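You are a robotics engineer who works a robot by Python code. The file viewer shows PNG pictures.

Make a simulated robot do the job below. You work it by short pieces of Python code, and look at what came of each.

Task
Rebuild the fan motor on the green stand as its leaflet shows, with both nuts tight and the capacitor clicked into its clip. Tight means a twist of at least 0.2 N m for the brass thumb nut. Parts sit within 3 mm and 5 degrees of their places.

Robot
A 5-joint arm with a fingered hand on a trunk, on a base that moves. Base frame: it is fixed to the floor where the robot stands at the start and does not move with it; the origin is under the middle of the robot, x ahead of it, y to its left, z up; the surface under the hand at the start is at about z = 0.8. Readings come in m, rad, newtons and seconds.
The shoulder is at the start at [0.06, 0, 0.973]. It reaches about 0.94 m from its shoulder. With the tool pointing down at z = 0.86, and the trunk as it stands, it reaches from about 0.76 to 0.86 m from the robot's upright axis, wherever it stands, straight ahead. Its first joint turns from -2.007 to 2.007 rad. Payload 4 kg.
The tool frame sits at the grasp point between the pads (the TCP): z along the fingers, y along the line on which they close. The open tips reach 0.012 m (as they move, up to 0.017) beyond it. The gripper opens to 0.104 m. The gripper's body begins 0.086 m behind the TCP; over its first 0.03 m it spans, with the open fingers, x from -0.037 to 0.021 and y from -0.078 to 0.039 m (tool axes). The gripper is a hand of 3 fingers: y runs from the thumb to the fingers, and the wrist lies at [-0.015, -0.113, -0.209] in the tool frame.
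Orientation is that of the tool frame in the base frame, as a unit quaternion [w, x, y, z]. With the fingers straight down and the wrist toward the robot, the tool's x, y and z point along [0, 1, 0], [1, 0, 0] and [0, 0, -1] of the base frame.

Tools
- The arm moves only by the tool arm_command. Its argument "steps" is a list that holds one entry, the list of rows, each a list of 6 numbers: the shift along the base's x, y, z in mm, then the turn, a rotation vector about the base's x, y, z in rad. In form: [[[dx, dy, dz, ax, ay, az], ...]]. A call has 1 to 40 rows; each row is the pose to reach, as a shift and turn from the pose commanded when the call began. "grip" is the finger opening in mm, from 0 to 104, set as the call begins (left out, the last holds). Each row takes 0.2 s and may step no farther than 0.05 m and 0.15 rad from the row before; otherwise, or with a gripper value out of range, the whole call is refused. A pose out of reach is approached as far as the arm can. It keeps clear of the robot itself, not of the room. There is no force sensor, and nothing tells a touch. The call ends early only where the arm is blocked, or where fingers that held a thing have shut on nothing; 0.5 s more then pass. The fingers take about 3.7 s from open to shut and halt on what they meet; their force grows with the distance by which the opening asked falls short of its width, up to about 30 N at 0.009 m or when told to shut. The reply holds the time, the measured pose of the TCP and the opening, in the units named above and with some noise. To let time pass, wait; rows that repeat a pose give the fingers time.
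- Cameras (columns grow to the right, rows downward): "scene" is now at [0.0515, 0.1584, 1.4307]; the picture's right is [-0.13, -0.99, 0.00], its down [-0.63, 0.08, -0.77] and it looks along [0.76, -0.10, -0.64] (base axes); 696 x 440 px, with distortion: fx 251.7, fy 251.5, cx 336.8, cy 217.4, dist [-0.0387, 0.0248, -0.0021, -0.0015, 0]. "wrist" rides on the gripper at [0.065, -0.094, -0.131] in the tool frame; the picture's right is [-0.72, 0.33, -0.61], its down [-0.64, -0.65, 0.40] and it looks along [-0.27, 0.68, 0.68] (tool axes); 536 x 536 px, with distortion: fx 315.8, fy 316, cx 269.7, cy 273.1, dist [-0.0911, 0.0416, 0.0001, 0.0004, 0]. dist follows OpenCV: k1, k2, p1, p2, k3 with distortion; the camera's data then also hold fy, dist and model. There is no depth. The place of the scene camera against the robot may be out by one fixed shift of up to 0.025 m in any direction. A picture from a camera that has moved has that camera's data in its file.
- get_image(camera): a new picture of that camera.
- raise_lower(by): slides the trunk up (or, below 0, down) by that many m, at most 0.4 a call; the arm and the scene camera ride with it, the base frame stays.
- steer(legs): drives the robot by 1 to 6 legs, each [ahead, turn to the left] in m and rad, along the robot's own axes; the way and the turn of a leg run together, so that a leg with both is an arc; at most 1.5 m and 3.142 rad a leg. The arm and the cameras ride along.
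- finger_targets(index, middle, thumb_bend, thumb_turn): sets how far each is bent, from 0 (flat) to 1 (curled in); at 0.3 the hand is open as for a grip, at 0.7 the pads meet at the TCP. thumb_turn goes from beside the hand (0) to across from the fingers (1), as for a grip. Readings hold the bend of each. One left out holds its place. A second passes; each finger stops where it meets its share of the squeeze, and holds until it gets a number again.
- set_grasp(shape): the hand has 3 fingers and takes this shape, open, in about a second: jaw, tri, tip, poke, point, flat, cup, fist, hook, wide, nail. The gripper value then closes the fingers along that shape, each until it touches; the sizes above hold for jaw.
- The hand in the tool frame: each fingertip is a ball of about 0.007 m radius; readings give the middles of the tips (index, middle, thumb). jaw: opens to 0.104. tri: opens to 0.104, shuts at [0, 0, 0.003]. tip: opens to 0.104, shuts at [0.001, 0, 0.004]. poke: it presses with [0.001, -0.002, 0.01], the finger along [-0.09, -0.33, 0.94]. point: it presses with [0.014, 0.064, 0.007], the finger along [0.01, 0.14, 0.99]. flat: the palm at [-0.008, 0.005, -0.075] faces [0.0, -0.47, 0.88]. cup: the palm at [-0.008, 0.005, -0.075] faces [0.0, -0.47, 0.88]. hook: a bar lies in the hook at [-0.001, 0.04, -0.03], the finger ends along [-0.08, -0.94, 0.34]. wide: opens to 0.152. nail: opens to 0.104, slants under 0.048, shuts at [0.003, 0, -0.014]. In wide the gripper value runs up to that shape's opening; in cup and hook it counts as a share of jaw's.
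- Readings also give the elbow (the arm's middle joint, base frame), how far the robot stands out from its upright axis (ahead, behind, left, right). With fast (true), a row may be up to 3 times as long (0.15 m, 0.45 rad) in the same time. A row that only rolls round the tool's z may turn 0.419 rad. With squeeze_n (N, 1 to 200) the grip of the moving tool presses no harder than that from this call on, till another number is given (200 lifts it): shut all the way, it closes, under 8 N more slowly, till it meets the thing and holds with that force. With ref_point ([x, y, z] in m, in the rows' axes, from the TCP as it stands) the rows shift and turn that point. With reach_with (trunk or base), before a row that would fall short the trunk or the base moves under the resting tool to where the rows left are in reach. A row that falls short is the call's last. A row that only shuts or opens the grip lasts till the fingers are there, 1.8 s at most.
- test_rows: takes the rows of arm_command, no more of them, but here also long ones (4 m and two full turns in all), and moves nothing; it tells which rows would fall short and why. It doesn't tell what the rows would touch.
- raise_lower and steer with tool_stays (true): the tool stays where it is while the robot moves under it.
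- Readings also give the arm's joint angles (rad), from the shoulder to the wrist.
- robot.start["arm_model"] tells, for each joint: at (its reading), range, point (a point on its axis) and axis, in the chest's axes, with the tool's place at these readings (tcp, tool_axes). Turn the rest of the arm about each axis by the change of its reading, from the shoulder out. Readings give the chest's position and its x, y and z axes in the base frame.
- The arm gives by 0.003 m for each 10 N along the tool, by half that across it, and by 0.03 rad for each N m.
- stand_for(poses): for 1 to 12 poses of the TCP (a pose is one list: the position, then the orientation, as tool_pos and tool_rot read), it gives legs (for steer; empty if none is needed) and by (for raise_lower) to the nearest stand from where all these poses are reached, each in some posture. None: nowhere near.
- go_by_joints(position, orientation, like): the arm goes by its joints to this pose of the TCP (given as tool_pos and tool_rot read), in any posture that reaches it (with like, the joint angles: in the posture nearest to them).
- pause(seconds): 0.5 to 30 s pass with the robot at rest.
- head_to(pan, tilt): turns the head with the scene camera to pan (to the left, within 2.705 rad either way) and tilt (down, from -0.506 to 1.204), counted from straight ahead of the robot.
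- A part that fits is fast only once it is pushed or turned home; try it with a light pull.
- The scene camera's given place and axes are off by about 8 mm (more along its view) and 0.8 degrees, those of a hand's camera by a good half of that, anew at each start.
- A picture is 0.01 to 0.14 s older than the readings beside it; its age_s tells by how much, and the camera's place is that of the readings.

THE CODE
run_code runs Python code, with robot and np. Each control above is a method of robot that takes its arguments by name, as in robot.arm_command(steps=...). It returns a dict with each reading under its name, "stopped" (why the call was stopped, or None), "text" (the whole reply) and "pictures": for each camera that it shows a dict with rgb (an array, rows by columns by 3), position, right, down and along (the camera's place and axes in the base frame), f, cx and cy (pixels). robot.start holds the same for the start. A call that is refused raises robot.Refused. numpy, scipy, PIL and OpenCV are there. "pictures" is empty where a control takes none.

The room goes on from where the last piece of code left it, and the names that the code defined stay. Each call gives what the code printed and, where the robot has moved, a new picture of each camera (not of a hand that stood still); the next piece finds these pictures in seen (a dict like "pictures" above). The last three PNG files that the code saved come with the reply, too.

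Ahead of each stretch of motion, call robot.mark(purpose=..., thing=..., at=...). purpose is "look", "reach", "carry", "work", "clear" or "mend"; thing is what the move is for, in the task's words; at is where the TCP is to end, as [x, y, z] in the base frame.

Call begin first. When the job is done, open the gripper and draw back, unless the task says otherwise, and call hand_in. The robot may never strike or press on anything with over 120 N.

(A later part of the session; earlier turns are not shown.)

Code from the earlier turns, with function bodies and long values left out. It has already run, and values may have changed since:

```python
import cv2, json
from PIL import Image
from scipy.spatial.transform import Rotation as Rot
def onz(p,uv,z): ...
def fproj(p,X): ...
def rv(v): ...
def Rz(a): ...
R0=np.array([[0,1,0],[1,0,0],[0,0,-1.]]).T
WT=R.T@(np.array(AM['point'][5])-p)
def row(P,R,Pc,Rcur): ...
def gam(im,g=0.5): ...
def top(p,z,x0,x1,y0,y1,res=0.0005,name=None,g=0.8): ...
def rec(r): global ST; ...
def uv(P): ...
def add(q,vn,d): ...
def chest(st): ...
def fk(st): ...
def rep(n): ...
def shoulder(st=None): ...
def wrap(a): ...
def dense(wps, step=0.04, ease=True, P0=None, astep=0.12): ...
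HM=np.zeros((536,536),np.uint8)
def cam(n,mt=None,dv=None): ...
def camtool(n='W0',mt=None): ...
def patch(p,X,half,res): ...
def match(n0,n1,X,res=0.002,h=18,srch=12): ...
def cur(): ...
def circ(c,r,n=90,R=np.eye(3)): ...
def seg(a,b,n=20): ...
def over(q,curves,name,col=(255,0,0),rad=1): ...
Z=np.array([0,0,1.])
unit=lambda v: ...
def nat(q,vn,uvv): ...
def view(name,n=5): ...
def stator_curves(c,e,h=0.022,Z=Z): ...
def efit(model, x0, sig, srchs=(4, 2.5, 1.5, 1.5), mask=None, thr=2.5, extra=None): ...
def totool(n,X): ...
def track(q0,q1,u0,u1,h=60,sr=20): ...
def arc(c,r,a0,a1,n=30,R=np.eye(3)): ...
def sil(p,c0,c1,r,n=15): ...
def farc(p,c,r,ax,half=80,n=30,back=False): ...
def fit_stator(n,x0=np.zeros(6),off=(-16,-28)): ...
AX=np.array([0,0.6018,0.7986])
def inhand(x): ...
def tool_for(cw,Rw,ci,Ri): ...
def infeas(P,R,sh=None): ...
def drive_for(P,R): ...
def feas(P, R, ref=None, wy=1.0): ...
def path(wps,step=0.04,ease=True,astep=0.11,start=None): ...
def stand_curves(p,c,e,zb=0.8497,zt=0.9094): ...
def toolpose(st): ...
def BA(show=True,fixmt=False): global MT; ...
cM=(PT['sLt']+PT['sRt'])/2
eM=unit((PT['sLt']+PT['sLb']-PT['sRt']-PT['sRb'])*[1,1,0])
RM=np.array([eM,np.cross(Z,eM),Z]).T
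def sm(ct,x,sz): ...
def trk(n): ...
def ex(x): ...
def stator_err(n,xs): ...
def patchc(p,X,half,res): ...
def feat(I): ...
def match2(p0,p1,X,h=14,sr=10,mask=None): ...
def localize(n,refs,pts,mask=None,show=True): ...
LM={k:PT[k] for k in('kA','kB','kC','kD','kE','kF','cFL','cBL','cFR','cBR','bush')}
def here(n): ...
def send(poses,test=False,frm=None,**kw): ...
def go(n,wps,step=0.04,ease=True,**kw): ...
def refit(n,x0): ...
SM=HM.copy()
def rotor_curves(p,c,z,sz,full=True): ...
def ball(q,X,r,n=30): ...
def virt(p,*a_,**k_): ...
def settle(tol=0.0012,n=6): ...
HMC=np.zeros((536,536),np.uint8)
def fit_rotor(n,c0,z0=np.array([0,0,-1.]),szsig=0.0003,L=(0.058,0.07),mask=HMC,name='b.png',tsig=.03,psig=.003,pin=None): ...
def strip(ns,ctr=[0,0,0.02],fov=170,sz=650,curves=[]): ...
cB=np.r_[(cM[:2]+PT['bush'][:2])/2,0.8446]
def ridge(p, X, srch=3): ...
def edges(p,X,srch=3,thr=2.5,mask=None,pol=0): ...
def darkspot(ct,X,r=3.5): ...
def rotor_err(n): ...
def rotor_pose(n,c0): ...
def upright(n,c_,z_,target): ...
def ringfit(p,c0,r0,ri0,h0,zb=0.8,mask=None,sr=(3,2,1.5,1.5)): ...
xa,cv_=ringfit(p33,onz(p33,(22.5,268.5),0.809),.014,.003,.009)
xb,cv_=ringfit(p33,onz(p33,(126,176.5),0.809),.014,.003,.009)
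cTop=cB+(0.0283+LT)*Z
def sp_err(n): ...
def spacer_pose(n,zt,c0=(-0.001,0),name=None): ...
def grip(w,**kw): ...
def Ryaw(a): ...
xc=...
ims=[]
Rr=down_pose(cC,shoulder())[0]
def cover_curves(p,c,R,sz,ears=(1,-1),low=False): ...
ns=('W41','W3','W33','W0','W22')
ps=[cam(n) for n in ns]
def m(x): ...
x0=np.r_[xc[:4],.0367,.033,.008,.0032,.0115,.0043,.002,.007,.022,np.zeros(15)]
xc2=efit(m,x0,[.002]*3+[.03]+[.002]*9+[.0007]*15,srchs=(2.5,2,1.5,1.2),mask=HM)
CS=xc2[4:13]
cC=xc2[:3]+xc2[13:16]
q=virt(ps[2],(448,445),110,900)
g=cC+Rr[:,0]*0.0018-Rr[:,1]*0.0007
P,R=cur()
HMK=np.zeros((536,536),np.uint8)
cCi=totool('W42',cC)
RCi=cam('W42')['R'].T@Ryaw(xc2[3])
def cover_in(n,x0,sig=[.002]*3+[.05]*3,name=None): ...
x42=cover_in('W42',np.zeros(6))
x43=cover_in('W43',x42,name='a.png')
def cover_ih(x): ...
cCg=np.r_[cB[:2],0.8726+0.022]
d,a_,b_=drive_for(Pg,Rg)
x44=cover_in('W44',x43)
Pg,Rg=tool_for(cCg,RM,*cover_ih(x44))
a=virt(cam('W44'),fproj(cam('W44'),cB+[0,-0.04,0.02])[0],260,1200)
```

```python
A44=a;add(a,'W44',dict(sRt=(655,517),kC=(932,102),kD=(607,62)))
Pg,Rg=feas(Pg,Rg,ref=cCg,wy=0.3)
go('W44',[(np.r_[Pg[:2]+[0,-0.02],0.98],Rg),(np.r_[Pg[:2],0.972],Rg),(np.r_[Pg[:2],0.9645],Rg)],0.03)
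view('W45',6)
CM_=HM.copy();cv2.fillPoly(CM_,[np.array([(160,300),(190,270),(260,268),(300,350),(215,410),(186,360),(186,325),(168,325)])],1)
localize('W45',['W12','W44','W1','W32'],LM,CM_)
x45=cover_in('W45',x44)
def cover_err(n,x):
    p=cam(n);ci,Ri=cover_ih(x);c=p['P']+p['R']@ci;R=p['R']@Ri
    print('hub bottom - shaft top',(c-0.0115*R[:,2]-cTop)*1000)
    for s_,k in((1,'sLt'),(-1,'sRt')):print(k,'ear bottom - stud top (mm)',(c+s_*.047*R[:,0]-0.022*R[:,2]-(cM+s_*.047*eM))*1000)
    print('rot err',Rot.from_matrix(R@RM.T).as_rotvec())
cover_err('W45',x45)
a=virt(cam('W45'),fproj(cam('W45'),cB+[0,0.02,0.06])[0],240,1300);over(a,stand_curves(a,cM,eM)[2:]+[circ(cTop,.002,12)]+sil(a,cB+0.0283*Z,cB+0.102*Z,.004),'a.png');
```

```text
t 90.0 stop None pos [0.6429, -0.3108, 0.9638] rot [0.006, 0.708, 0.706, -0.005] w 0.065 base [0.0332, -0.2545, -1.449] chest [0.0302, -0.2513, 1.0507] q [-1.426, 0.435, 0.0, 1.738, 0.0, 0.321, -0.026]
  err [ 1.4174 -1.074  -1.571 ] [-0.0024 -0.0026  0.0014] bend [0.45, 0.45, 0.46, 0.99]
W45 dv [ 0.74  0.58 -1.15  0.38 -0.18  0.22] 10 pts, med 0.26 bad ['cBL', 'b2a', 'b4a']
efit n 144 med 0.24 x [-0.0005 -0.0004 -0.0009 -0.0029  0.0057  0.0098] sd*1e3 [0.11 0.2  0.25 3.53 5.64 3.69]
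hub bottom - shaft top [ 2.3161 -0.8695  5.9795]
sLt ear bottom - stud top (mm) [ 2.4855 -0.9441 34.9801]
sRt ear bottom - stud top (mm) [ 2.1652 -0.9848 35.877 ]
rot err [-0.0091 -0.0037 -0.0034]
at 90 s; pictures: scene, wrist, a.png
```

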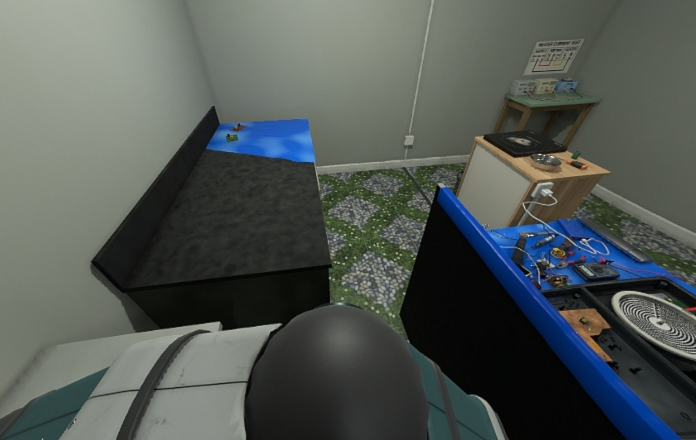

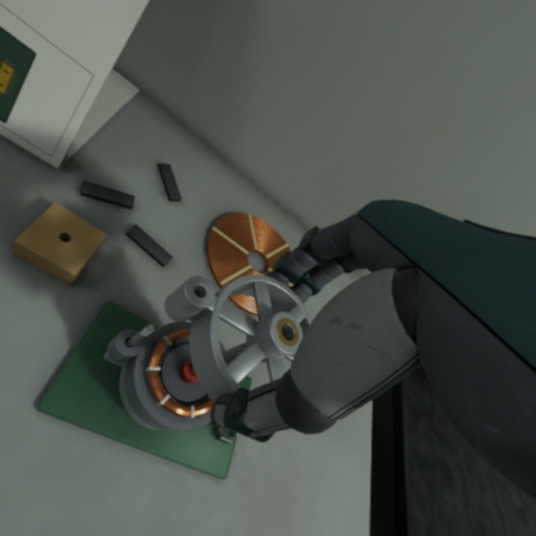

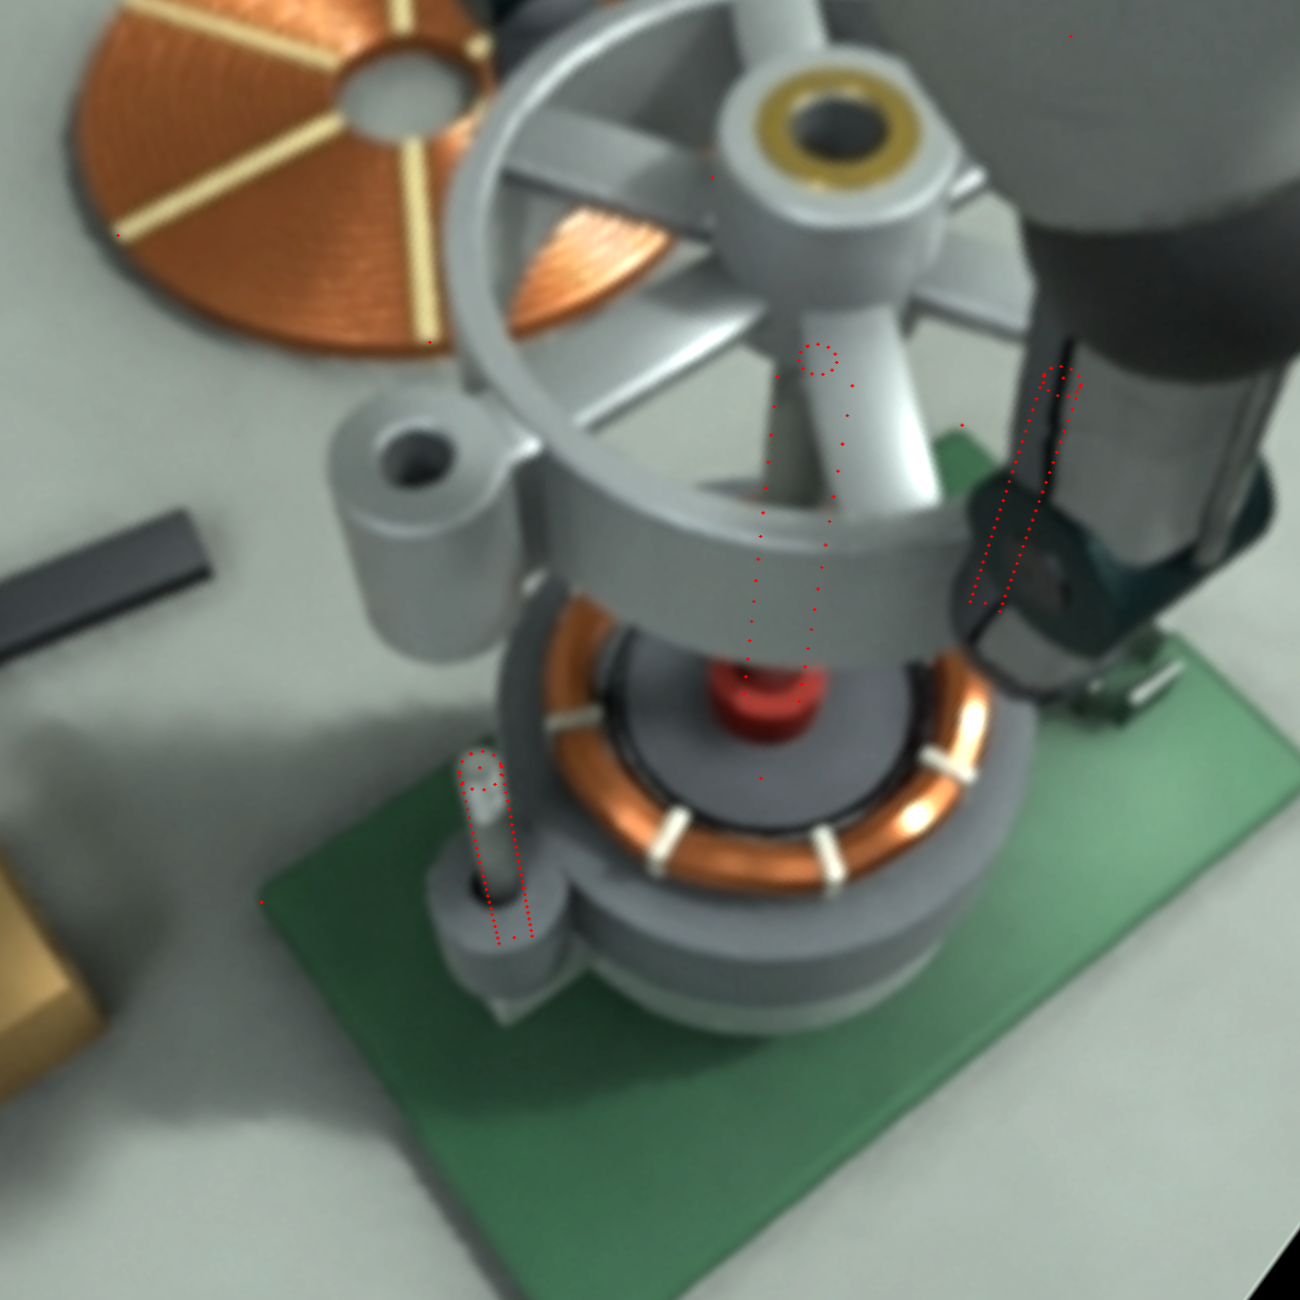

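```python
for k in('cBL','b2a','b4a'):LM.pop(k)
xm=(x43+x44+2*x45)/4
Pg,Rg=feas(*tool_for(cCg,RM,*cover_ih(xm)),ref=cCg,wy=0.3)
P,R=here('W45');go('W45',[(np.r_[Pg[:2],P[2]-0.001],Rg),(np.r_[Pg[:2],P[2]-0.017],Rg)],0.0032,ease=False)
view('W46',6);localize('W46',['W45'],LM,CM_);x46=cover_in('W46',xm);cover_err('W46',x46)
```

```text
t 91.6 stop None pos [0.6407, -0.3099, 0.946] rot [0.005, 0.708, 0.706, -0.005] w 0.0654 base [0.0332, -0.2545, -1.449] chest [0.0302, -0.2513, 1.0507] q [-1.428, 0.454, 0.0, 1.761, 0.0, 0.281, -0.024]
  err [-0.6346 -0.0667  0.8736] [ 0.0009 -0.001  -0.0015] bend [0.45, 0.45, 0.46, 0.99]
W46 dv [ 0.89  0.68  0.31  0.38 -1.52  0.14] 8 pts, med 0.12 bad []
efit n 148 med 0.23 x [-0.0005 -0.0006 -0.0011 -0.0028  0.0086  0.0276] sd*1e3 [0.11 0.21 0.25 3.61 5.49 3.64]
hub bottom - shaft top [ 0.0251  0.3813 -9.6922]
sLt ear bottom - stud top (mm) [ 1.0109  0.4586 19.5077]
sRt ear bottom - stud top (mm) [-0.952   0.2018 20.0054]
rot err [-0.0049 -0.0033 -0.0211]
at 92 s; pictures: scene, wrist
```

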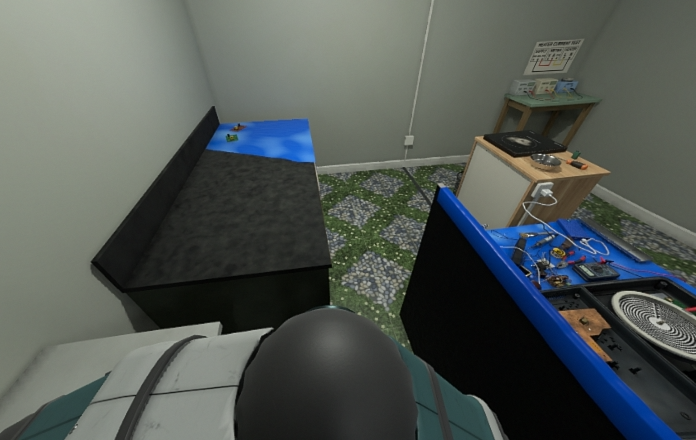

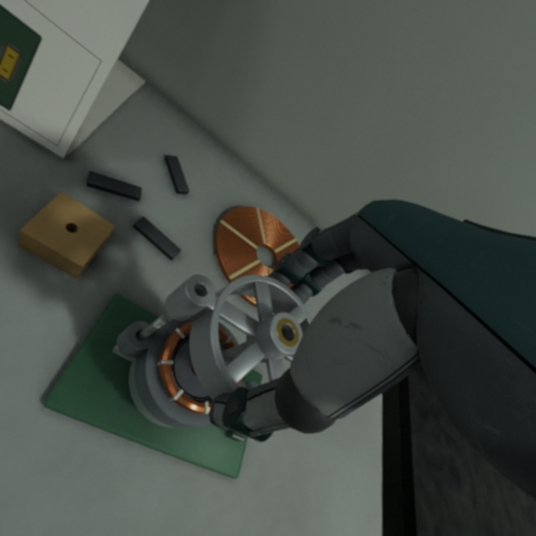

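```python
cg=np.r_[cB[:2],cM[2]+0.003+0.022]
Pg,Rg=feas(*tool_for(cg,RM,*cover_ih(x46)),ref=cg-0.01*Z,wy=0.45)
go('W46',[(Pg,Rg)],0.005,ease=False)
view('W47',6);localize('W47',['W45'],LM,CM_);x47=cover_in('W47',x46);cover_err('W47',x47);print(ST['fingertips'])
```

```text
t 92.7 stop None pos [0.6408, -0.3102, 0.9311] rot [0.007, 0.701, 0.713, -0.014] w 0.0659 base [0.0332, -0.2545, -1.449] chest [0.0303, -0.2513, 1.0507] q [-1.429, 0.483, 0.0, 1.761, 0.0, 0.262, -0.049]
  err [-0.5511 -0.6367  1.2616] [-0.0043  0.0079  0.0045] bend [0.45, 0.45, 0.45, 0.99]
W47 dv [ 1.09  0.92 -0.3   0.29 -1.33 -0.37] 8 pts, med 0.11 bad []
efit n 148 med 0.26 x [-0.0007 -0.0007 -0.0011 -0.0025  0.0066  0.0213] sd*1e3 [0.12 0.22 0.26 3.63 5.51 3.73]
hub bottom - shaft top [  0.4297   0.0435 -25.4152]
sLt ear bottom - stud top (mm) [ 0.0673 -0.235   3.0595]
sRt ear bottom - stud top (mm) [ 0.5792 -0.1403  5.0127]
rot err [-0.0221  0.0074  0.0054]
[[0.0048, 0.0402, 0.003], [-0.0115, 0.0394, 0.0038], [0.0001, -0.0406, 0.0029]]
at 93 s; pictures: scene, wrist
```

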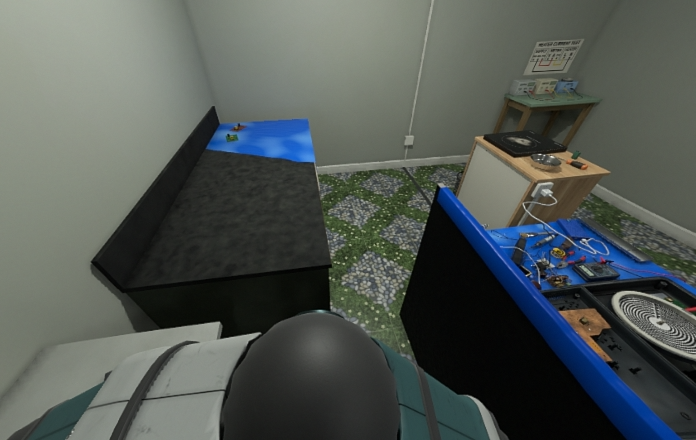

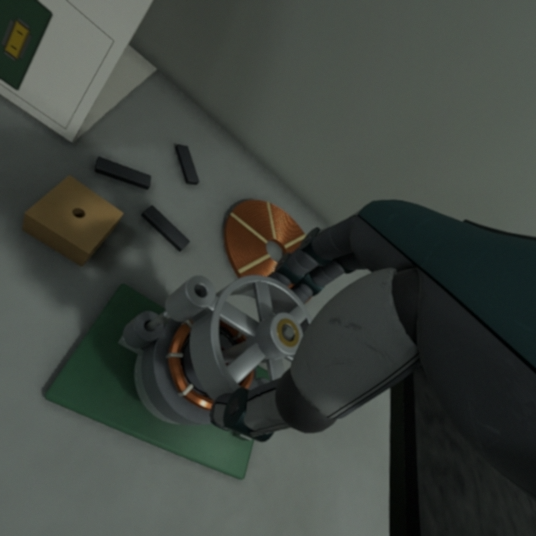

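```python
P,R=here('W47');go('W47',[(P+[-0.0003,0.0001,-0.011],R)],0.0037,ease=False)
view('W48',6);localize('W48',['W45','W47'],LM,CM_);x48=cover_in('W48',x47);cover_err('W48',x48);print(ST['fingertips'])
```

```text
t 93.6 stop None pos [0.6387, -0.3093, 0.9189] rot [0.007, 0.701, 0.713, -0.014] w 0.0657 base [0.0332, -0.2545, -1.449] chest [0.0303, -0.2513, 1.0507] q [-1.429, 0.497, 0.0, 1.775, 0.0, 0.232, -0.047]
  err [-2.4415 -0.4831 -0.2667] [-0.0006 -0.0001 -0.0016] bend [0.45, 0.45, 0.45, 0.99]
W48 dv [ 1.59  0.39 -0.09 -0.    0.1   0.92] 9 pts, med 0.09 bad []
efit n 139 med 0.24 x [-0.0009 -0.0003 -0.0008 -0.0037  0.0283  0.0234] sd*1e3 [0.12 0.23 0.29 3.57 5.41 3.63]
hub bottom - shaft top [ -0.3087   0.1063 -37.0794]
sLt ear bottom - stud top (mm) [-0.5633  0.0849 -7.5847]
sRt ear bottom - stud top (mm) [-0.245   0.1308 -7.6767]
rot err [0.0001 0.0063 0.0034]
[[0.0048, 0.0402, 0.003], [-0.0115, 0.0394, 0.0038], [0.0001, -0.0406, 0.0029]]
at 94 s; pictures: scene, wrist
```

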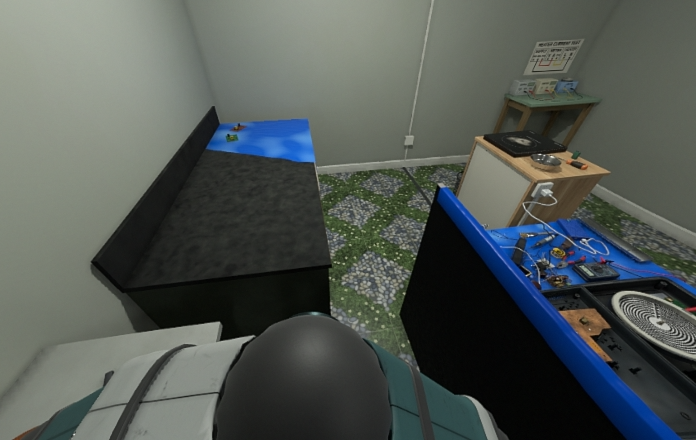

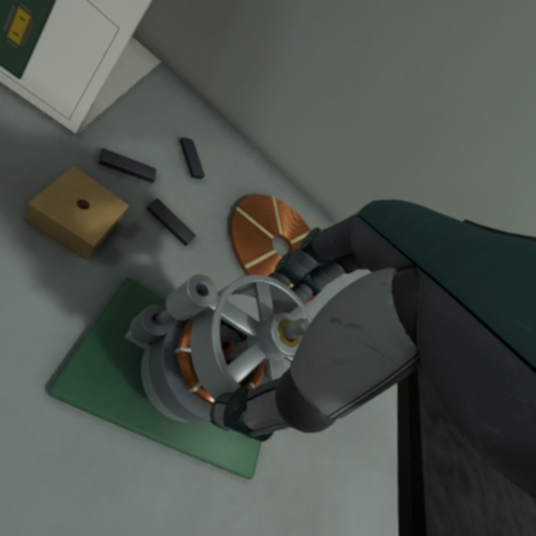

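```python
P,R=here('W48');go('W48',[(P+[0.0003,0,-0.0312],R)],0.007)
view('W49',6);localize('W49',['W45','W48'],LM,CM_);x49=cover_in('W49',x48);cover_err('W49',x49);print(ST['fingertips'])
virt(cam('W49'),(235,335),220,1200,gain=1.8,name='a.png');
```

```text
t 95.4 stop None pos [0.6397, -0.3093, 0.89] rot [0.008, 0.702, 0.712, -0.012] w 0.0646 base [0.0332, -0.2545, -1.449] chest [0.03, -0.2512, 1.0507] q [-1.428, 0.552, 0.0, 1.791, 0.0, 0.157, -0.045]
  err [-0.9908 -0.6108  1.4917] [ 0.0004 -0.0044 -0.004 ] bend [0.45, 0.44, 0.46, 1.0]
W49 dv [ 1.28  0.42 -0.4  -0.09  1.18  2.11] 8 pts, med 0.19 bad []
efit n 126 med 0.24 x [-0.0007 -0.0001 -0.0012 -0.0026  0.0262  0.0071] sd*1e3 [0.12 0.24 0.3  3.74 5.63 3.76]
hub bottom - shaft top [  0.4884   0.1192 -66.7996]
sLt ear bottom - stud top (mm) [ -0.4365  -0.019  -37.3636]
sRt ear bottom - stud top (mm) [  1.2632   0.2386 -37.3383]
rot err [-0.0009  0.0043  0.0183]
[[0.0061, 0.0399, 0.0041], [-0.0112, 0.0409, 0.0038], [0.0001, -0.0406, 0.0029]]
at 95 s; pictures: scene, wrist, a.png
```

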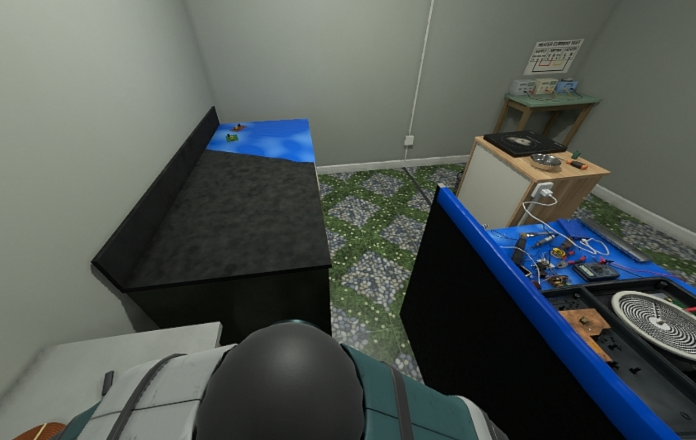

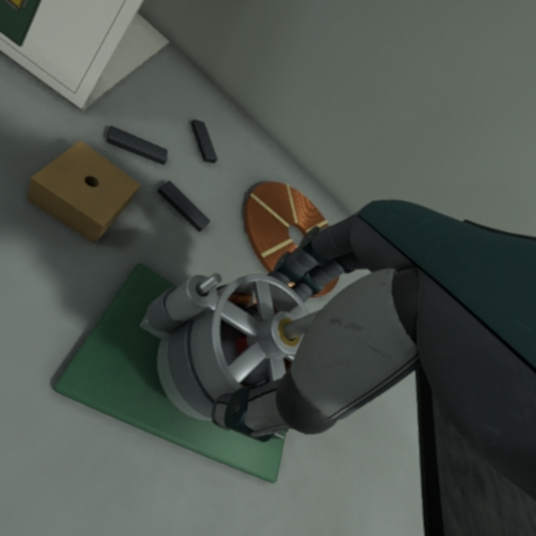

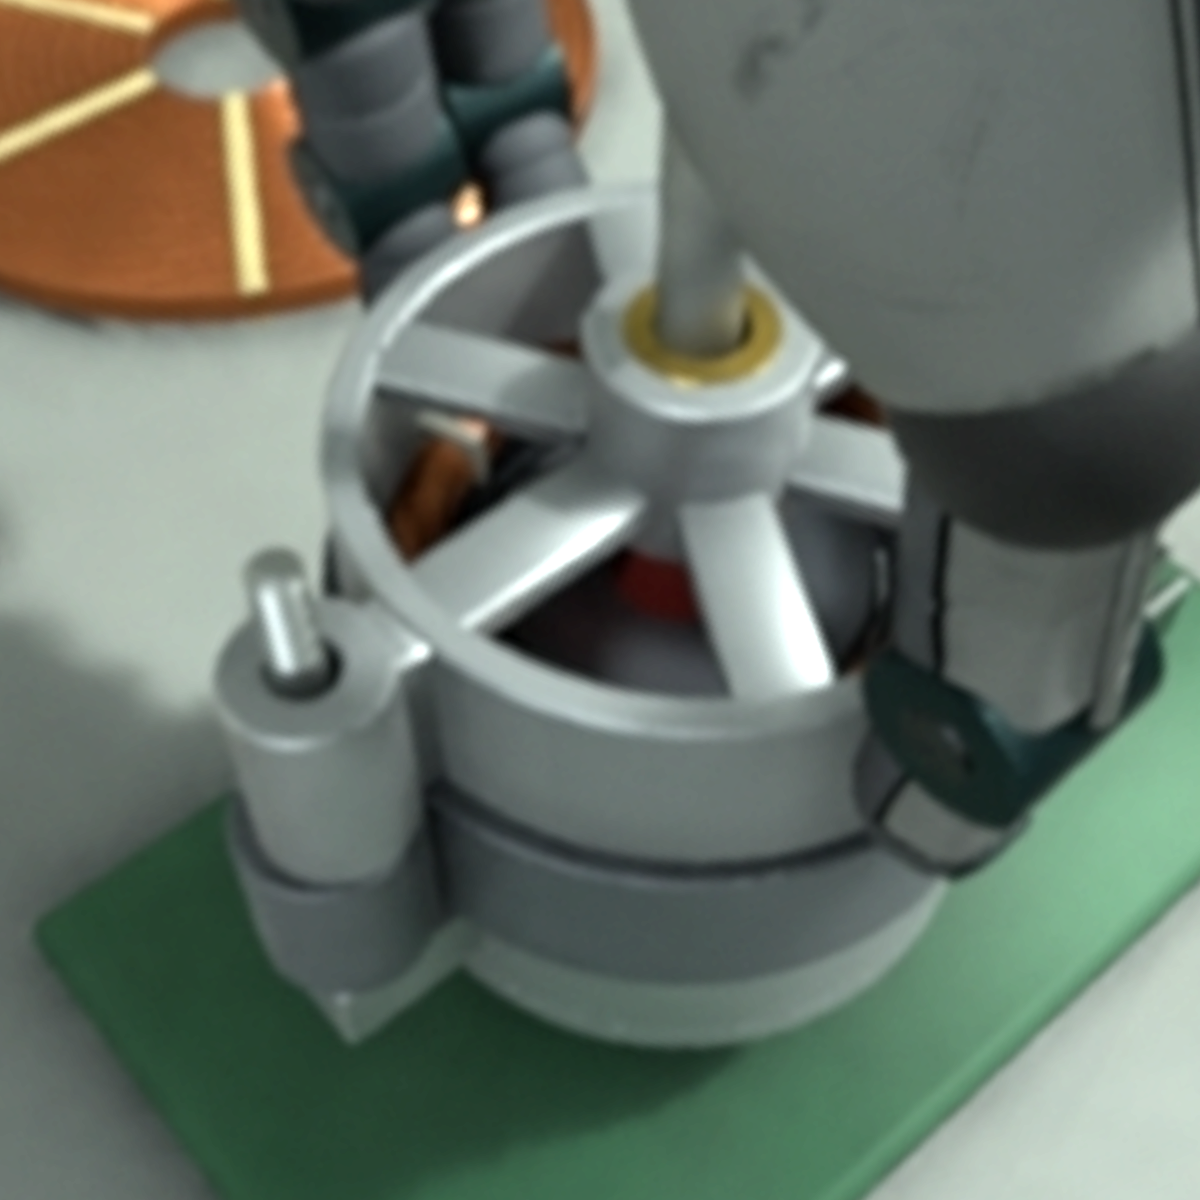

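```python
P,R=cur();robot.mark(purpose='clear',thing='front cover',at=[P[0],P[1],0.975])
grip(88,squeeze_n=18)
go(None,[np.r_[P[:2],0.975]],0.03)
view('W50',6);localize('W50',['W45'],LM,HM)
a=virt(cam('W50'),fproj(cam('W50'),cB+0.05*Z)[0],200,1200)
over(a,cover_curves(a,cCg,RM,CS)+stand_curves(a,cM,eM,0.8966,cM[2])[2:-1],'a.png');A50=a
def box_edges(p,c,R,L,W,H,inset=0.002):
    # c: top centre, R columns: long, short, up ; visible edges only
    o=[];v=p['position']
    faces={}
    for ax,hs,oh,ot in((0,L/2,W/2,1),(1,W/2,L/2,0)):
        for s_ in(1,-1):
            m_=c+s_*hs*R[:,ax];t=R[:,ot]*(oh-inset);vis=(v-m_)@R[:,ax]*s_>0;faces[ax,s_]=vis
            n_=int(oh*1000)+2
            o.append(seg(m_-t-H*R[:,2],m_+t-H*R[:,2],n_) if vis else seg(m_-t,m_+t,n_))
    for s0 in(1,-1):
        for s1 in(1,-1):
            if faces[0,s0]!=faces[1,s1]:
                k=c+s0*L/2*R[:,0]+s1*W/2*R[:,1];o.append(seg(k-inset*R[:,2],k-(H-inset)*R[:,2],12))
    return o
def yel(p):
    q=dict(p);I=p['rgb'].astype(float);y=np.clip(((I[...,0]+I[...,1])/2-I[...,2])/(I.sum(2)/3+8),0,1.2)*200;q['rgb']=np.dstack([y]*3);return q
ns=('W0','W11','W33','W34','W36');ps=[yel(cam(n)) for n in ns]
c0=onz(cam('W11'),(82,354),0.827)
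m=lambda x:[(p,k) for i,p in enumerate(ps) for k in box_edges(p,x[:3]+x[7+3*i:10+3*i],Rz(x[3]),*x[4:7])]
xk=efit(m,np.r_[c0,np.radians(20),.037,.015,.027,np.zeros(15)],[.003]*3+[.1]+[.003]*3+[.0007]*15,srchs=(5,4,3,2,2),mask=HMC,thr=8);print(np.degrees(xk[3]))
ims=[]
for i in(1,3):
    p=cam(ns[i]);q=virt(p,fproj(p,xk[:3]-.012*Z)[0],90,600,gain=1.8);ims.append(over(q,box_edges(q,xk[:3]+xk[7+3*i:10+3*i],Rz(xk[3]),*xk[4:7]),None))
Image.fromarray(np.hstack(ims)).save('b.png')
cK0=cB-0.079*eM;cK0[2]=0.816
QK=[virt(cam(n),fproj(cam(n),cK0)[0],80,800,gain=1.8) for n in('W4','W44')];Image.fromarray(np.hstack([q['rgb'] for q in QK])).save('c.png')
```

```text
t 96.6 stop None pos [0.6408, -0.3101, 0.8893] rot [0.007, 0.702, 0.712, -0.013] w 0.0889 base [0.0332, -0.2545, -1.449] chest [0.0302, -0.2514, 1.0507] q [-1.429, 0.553, 0.0, 1.791, 0.0, 0.159, -0.047]
   [[0.0056, 0.0512, 0.0039], [-0.0112, 0.052, 0.0043], [0.0005, -0.0524, 0.0028]] [0.36, 0.36, 0.36, 0.98]
t 98.1 stop None pos [0.6391, -0.3102, 0.9742] rot [0.002, 0.714, 0.701, 0.0] w 0.0885 base [0.0332, -0.2545, -1.449] chest [0.0301, -0.2514, 1.0507] q [-1.426, 0.41, 0.0, 1.74, 0.0, 0.342, -0.005]
  err [-0.7156 -0.4608 -0.9255] [-0.003  -0.0034  0.0035] bend [0.36, 0.36, 0.36, 0.98]
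W50 dv [ 1.13  0.78 -0.29 -0.49 -0.64 -1.17] 9 pts, med 0.12 bad []
Traceback (most recent call last):
  File "code70", line 27, in <module>
    xk=efit(m,np.r_[c0,np.radians(20),.037,.015,.027,np.zeros(15)],[.003]*3+[.1]+[.003]*3+[.0007]*15,srchs=(5,4,3,2,2),mask=HMC,thr=8);print(np.degrees(xk[3]))
  File "code22", line 26, in efit
    so=least_squares(f,x,loss='soft_l1',x_scale=sig);x=so.x
  File "code22", line 23, in f
    r=[(((fproj(p,X)-e)*n).sum(1))[ok]/0.6 for (p,X),(ok,e,n) in zip(model(y),E)]
          ~~~~~~~~~~^~
ValueError: operands could not be broadcast together with shapes (8,2) (9,2)
at 98 s; pictures: scene, wrist, a.png
```

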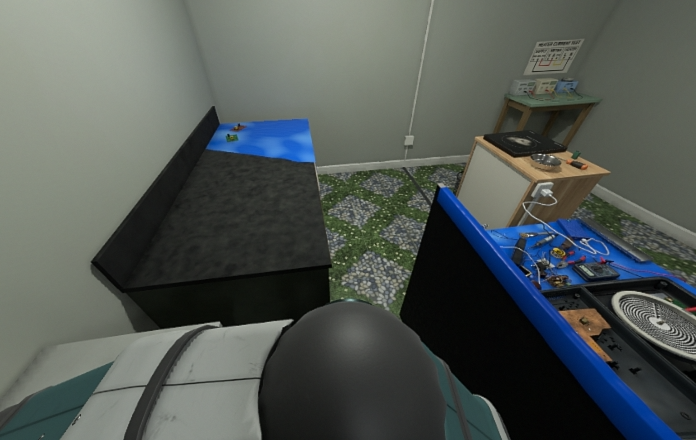

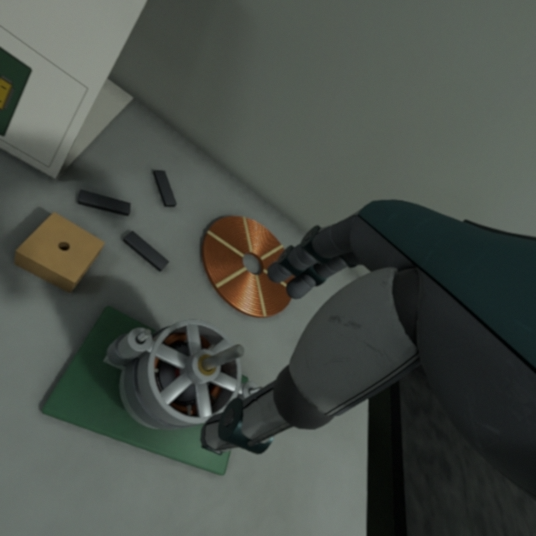

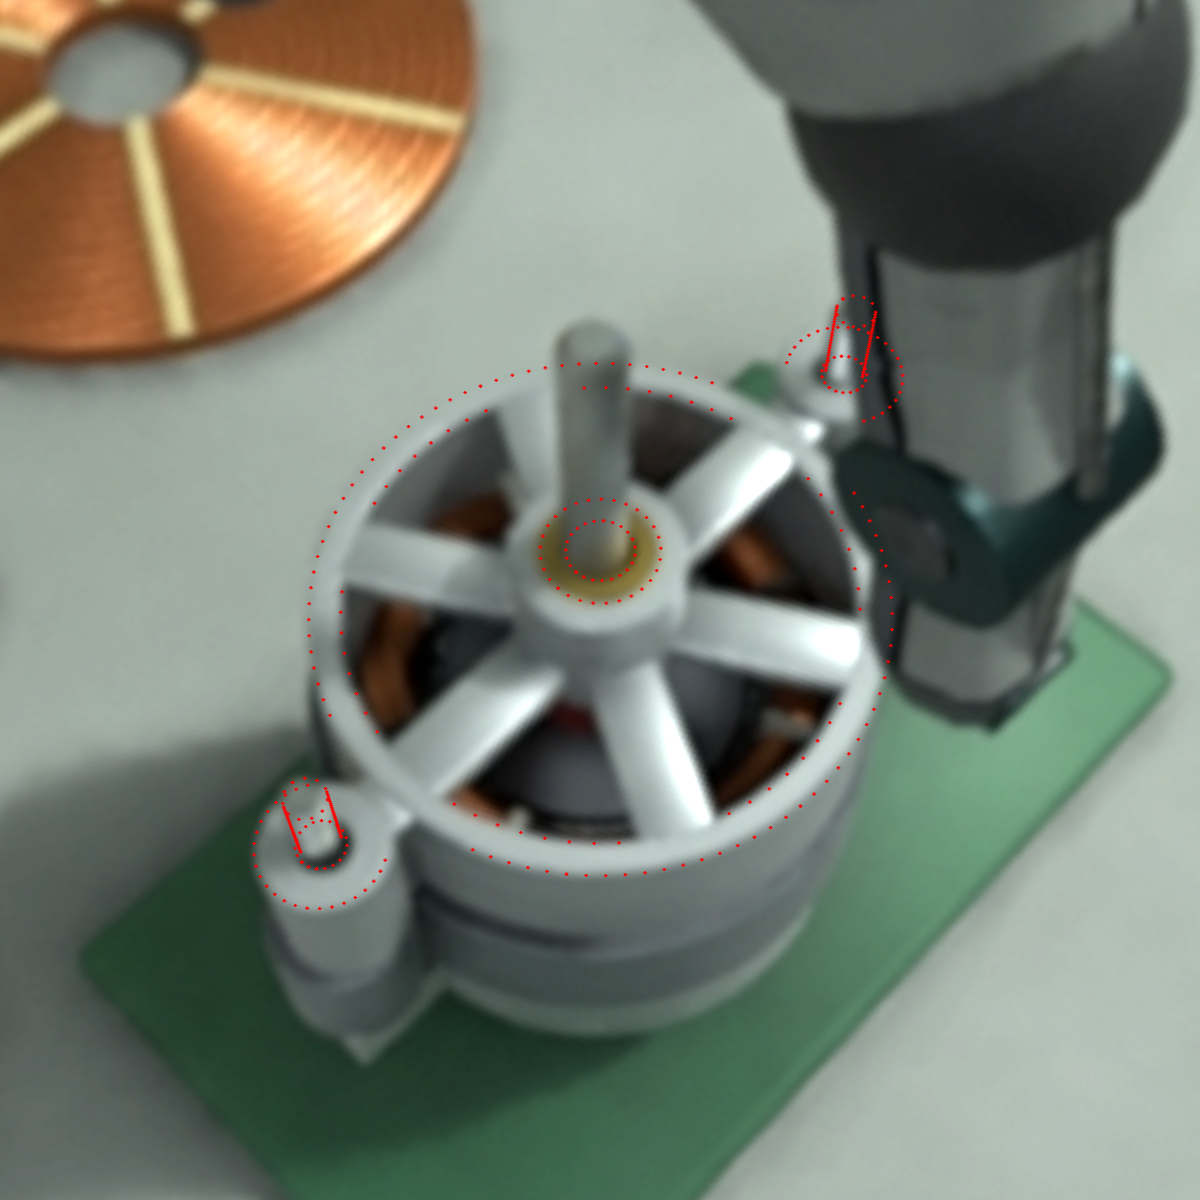

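```python
def box_edges(p,c,R,L,W,H,inset=0.002,ref=None):
    o=[];v=p['position'];faces={};c0_,R0_=ref or (c,R)
    for ax,hs,oh,ot,n_,h0 in((0,L/2,W/2,1,9,.018),(1,W/2,L/2,0,20,.007)):
        for s_ in(1,-1):
            m_=c+s_*hs*R[:,ax];t=R[:,ot]*(oh-inset);vis=(v-c0_)@R0_[:,ax]*s_>h0;faces[ax,s_]=vis
            o.append(seg(m_-t-H*R[:,2],m_+t-H*R[:,2],n_) if vis else seg(m_-t,m_+t,n_))
    for s0 in(1,-1):
        for s1 in(1,-1):
            if faces[0,s0]!=faces[1,s1]:
                k=c+s0*L/2*R[:,0]+s1*W/2*R[:,1];o.append(seg(k-inset*R[:,2],k-(H-inset)*R[:,2],12))
    return o
m=lambda x:[(p,k) for i,p in enumerate(ps) for k in box_edges(p,x[:3]+x[7+3*i:10+3*i],Rz(x[3]),*x[4:7],ref=(c0,Rz(.35)))]
xk=efit(m,np.r_[c0,np.radians(20),.037,.015,.027,np.zeros(15)],[.003]*3+[.1]+[.003]*3+[.0007]*15,srchs=(5,4,3,2,2),mask=HMC,thr=8);print(np.degrees(xk[3]))
ims=[]
for i in(1,3):
    p=cam(ns[i]);q=virt(p,fproj(p,xk[:3]-.012*Z)[0],90,600,gain=1.8);ims.append(over(q,box_edges(q,xk[:3]+xk[7+3*i:10+3*i],Rz(xk[3]),*xk[4:7]),None))
Image.fromarray(np.hstack(ims)).save('b.png')
cK0=cB-0.079*eM;cK0[2]=0.816
QK=[virt(cam(n),fproj(cam(n),cK0)[0],80,800,gain=1.8) for n in('W4','W44')];Image.fromarray(np.hstack([q['rgb'] for q in QK])).save('c.png')
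```

```text
efit n 382 med 0.39 x [ 0.5472  0.0836  0.8264  0.4184  0.0348  0.0143  0.0272 -0.0004  0.0012  0.0012  0.0003  0.0005  0.0008  0.0011 -0.0007 -0.001  -0.0003 -0.0005 -0.0001
 -0.0002 -0.0002 -0.0006] sd*1e3 [0.58 0.76 0.95 4.17 0.21 0.14 0.25 0.49 0.79 1.5  0.45 0.72 1.03 0.56 0.78 0.92 0.46 0.61 0.57 0.45 0.56 0.64]
23.970909397486267
at 98 s; pictures: b.png, c.png
```

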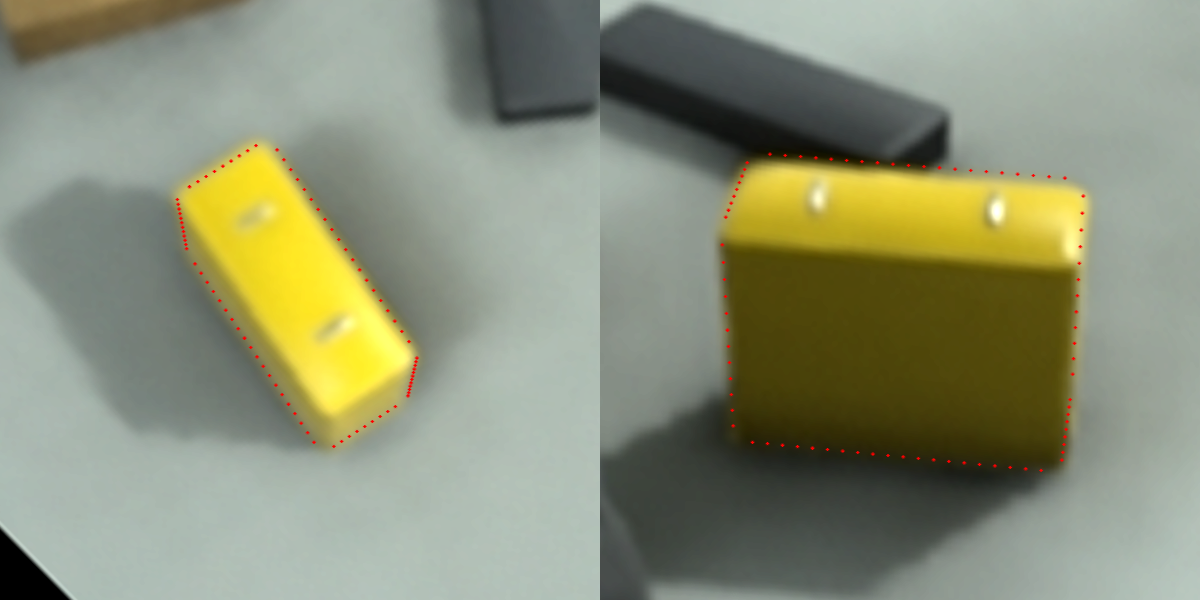

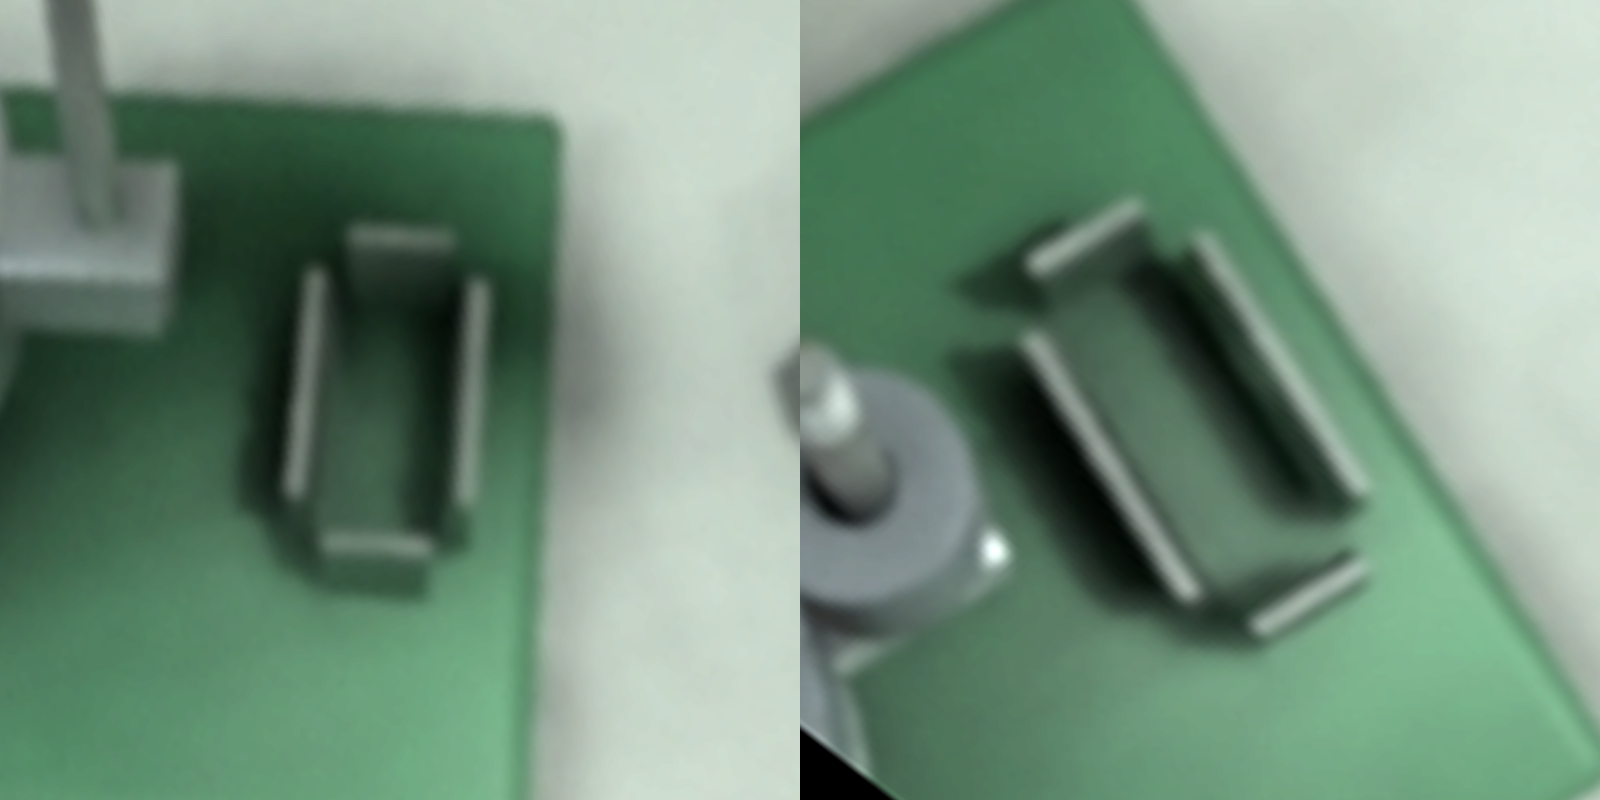

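```python
add(QK[0],'W4',dict(clF=(402,237),clN=(376,545),clL=(305,384),clR=(471,394)))
add(QK[1],'W44',dict(clF=(286,238),clN=(510,598),clL=(311,469),clR=(481,368)))
nA=np.r_[xa[:2],0.809];nB=np.r_[xb[:2],0.809]
nA=onz(cam('W34'),(41.3,260.5),0.809);nB=onz(cam('W34'),(154.3,160),0.809);print(nA,nB)
robot.mark(purpose='reach',thing='brass thumb nut',at=[nA[0],nA[1],0.811])
rec(robot.set_grasp(shape='tip'))
rec(robot.steer(legs=[[0,0.78]]));print(shoulder())
pp=path([nA+[-0.005,-0.04,0.08],nA+[0,0,0.03]]);send(pp+path([nA+0.002*Z,nB+0.002*Z],start=pp[-1]),test=True)
```

```text
[0.5017 0.2766 0.809 ] [0.5857 0.2952 0.809 ]
t 99.0 stop None pos [0.639, -0.3102, 0.974] rot [0.002, 0.714, 0.701, 0.0] w 0.0961 base [0.0332, -0.2545, -1.449] chest [0.0301, -0.2513, 1.0507] q [-1.426, 0.41, 0.0, 1.74, 0.0, 0.342, -0.005]
t 101.9 stop None pos [0.5009, 0.1393, 0.975] rot [0.002, 0.39, 0.921, 0.001] w 0.0956 base [0.0322, -0.2523, -0.658] chest [0.03, -0.2511, 1.0507] q [-1.426, 0.41, 0.0, 1.742, 0.0, 0.342, -0.005]
[ 0.0774 -0.2879  1.0507]
every row is in reach
fingertips at the last pose, as now bent (base frame): [[0.625, 0.338, 0.809], [0.59, 0.286, 0.859], [0.545, 0.252, 0.81]]
at 102 s; pictures: scene, wrist
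```

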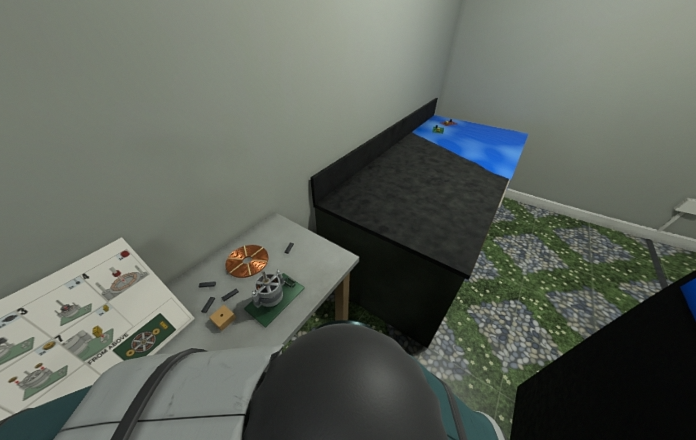

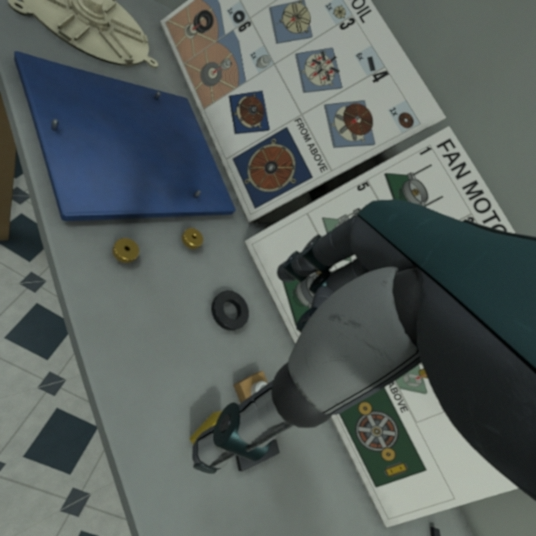

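```python
view('W51',4)
def pose_at(X,ref=(0,0,0),pitch=0.0,lean=0.0,sh=None):
    # tool point 'ref' at X; pitch>0 lifts the finger side; lean>0 leans the hand to its left (+x) about the pinch line
    sh=shoulder() if sh is None else sh
    L=rv([-lean,0,0])@R0@rv([-pitch,0,0]);az=np.arctan2(X[1]-sh[1],X[0]-sh[0])
    for _ in range(30):
        R=Rz(az)@L;P=np.array(X)-R@np.array(ref);w=P+R@WT-sh;a_=R@AX
        az+=wrap(np.arctan2(w[1],w[0])-np.arctan2(a_[1],a_[0]))*0.8
    return P,R
PT_=0.035
Pq,Rq=pose_at(nA,pitch=PT_);print(Rq[:,1],infeas(Pq,Rq),pose_at(nA,lean=.2)[1][:,2],Rq[:,0])
go(None,[(nA+[-0.004,-0.03,0.06],Rq),(nA+0.024*Z,Rq)],0.035,grip=40)
view('W52',6);print(ST['fingertips'])
def nutfit(p,c0,zt=0.809,mask=HMC):
    py=yel(p)
    m=lambda x:[(py,farc(p,np.r_[x[:2],zt],x[2],Z,95,40,True)),(p,circ(np.r_[x[:2],zt],x[3],30)),(py,farc(p,np.r_[x[:2],zt-x[4]],x[2],Z,80,36))]
    x=efit(m,[c0[0],c0[1],.0125,.0027,.009],[.003,.003,.001,.001,.002],srchs=(5,3,2,2),mask=mask);return x,[k for _,k in m(x)]
p=cam('W52');xn,cv_=nutfit(p,nA);over(virt(p,fproj(p,nA)[0],140,1000,gain=1.8),cv_,'a.png');
```

```text
[0.6174 0.7859 0.035 ] 7.538784475366933e-17 [ 0.1837 -0.0757 -0.9801] [-0.7863  0.6178  0.    ]
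t 108.4 stop None pos [0.5032, 0.2767, 0.8333] rot [0.004, 0.329, 0.944, 0.016] w 0.0395 base [0.0322, -0.2523, -0.66] chest [0.0301, -0.2511, 1.0507] q [-1.566, 0.892, 0.0, 1.365, 0.0, 0.202, 0.005]
  err [ 0.8662  0.5752 -0.0387] [ 0.0023  0.0021 -0.0039] bend [0.55, 0.93, 0.55, 1.0]
[[0.0002, 0.0267, 0.0034], [-0.009, -0.0042, -0.0466], [0.0005, -0.0272, 0.0035]]
efit n 65 med 0.1 x [0.5018 0.2787 0.0123 0.0025 0.0089] sd*1e3 [0.13 0.11 0.13 0.13 0.42]
at 108 s; pictures: scene, wrist, a.png
```

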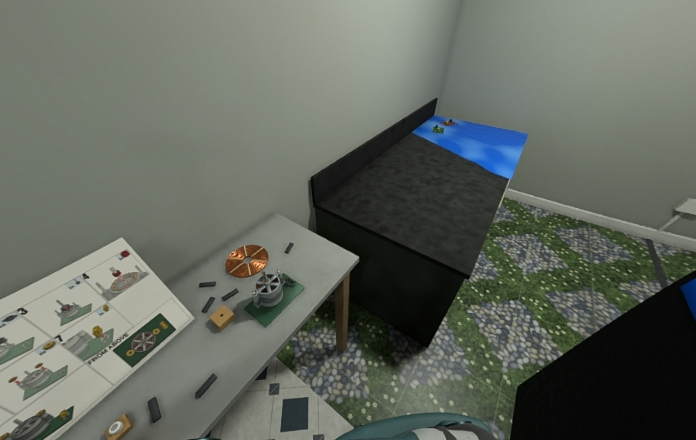

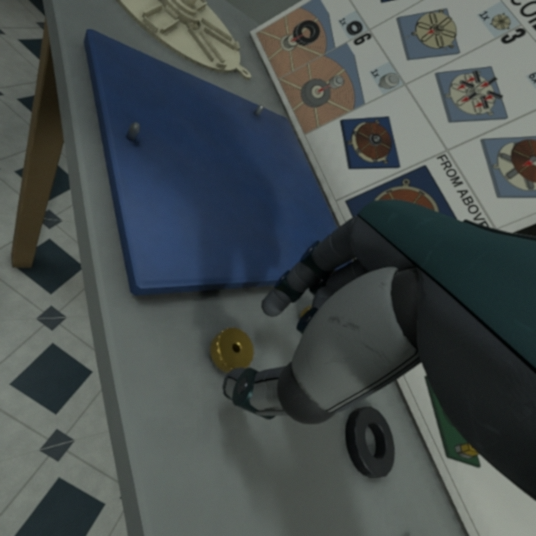

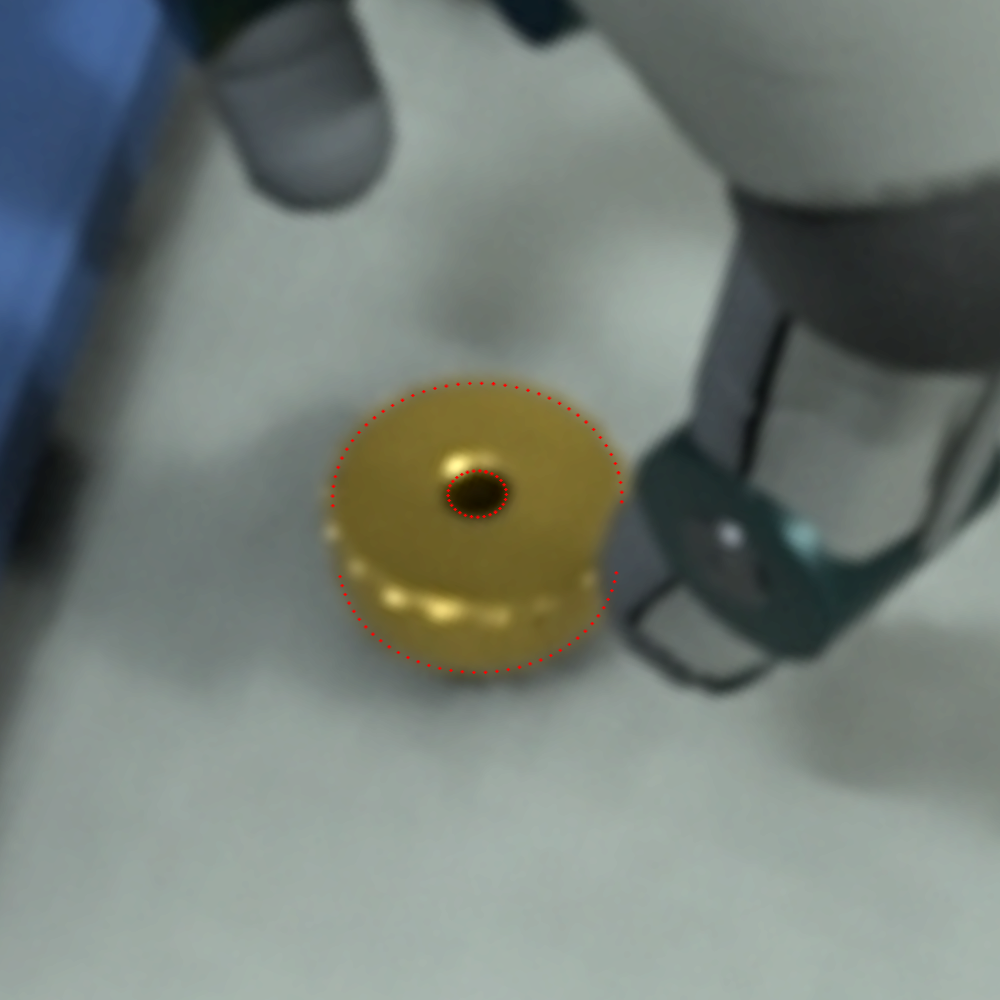

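```python
PT_=0.025;nA=np.r_[xn[:2],0.809]
Pq,Rq=pose_at(np.r_[nA[:2],0.8063],ref=(0.0002,-0.0003,0.0035),pitch=PT_)
go('W52',[(Pq,Rq)],0.009,grip=34)
view('W53',6);print(ST['fingertips'])
p=cam('W53');xn,cv_=nutfit(p,nA,mask=None);over(virt(p,fproj(p,nA)[0],140,1000,gain=1.8),cv_,'a.png');print(totool('W53',np.r_[xn[:2],0.809]),p['P'])
```

```text
t 109.7 stop None pos [0.5027, 0.2778, 0.8132] rot [0.006, 0.324, 0.946, 0.012] w 0.0317 base [0.0322, -0.2523, -0.66] chest [0.0298, -0.2515, 1.0508] q [-1.567, 0.935, 0.0, 1.346, 0.0, 0.187, -0.005]
  err [ 0.2191 -0.6918  2.9424] [ 0.0001 -0.0042  0.0039] bend [0.56, 0.93, 0.58, 1.0]
[[-0.0002, 0.0239, 0.0037], [-0.009, -0.0042, -0.0466], [0.0006, -0.0249, 0.0028]]
efit n 100 med 0.21 x [0.5029 0.279  0.0125 0.0025 0.0089] sd*1e3 [0.09 0.07 0.08 0.07 0.28]
[0.0001 0.001  0.0038] [0.5023 0.2781 0.8127]
at 110 s; pictures: scene, wrist, a.png
```

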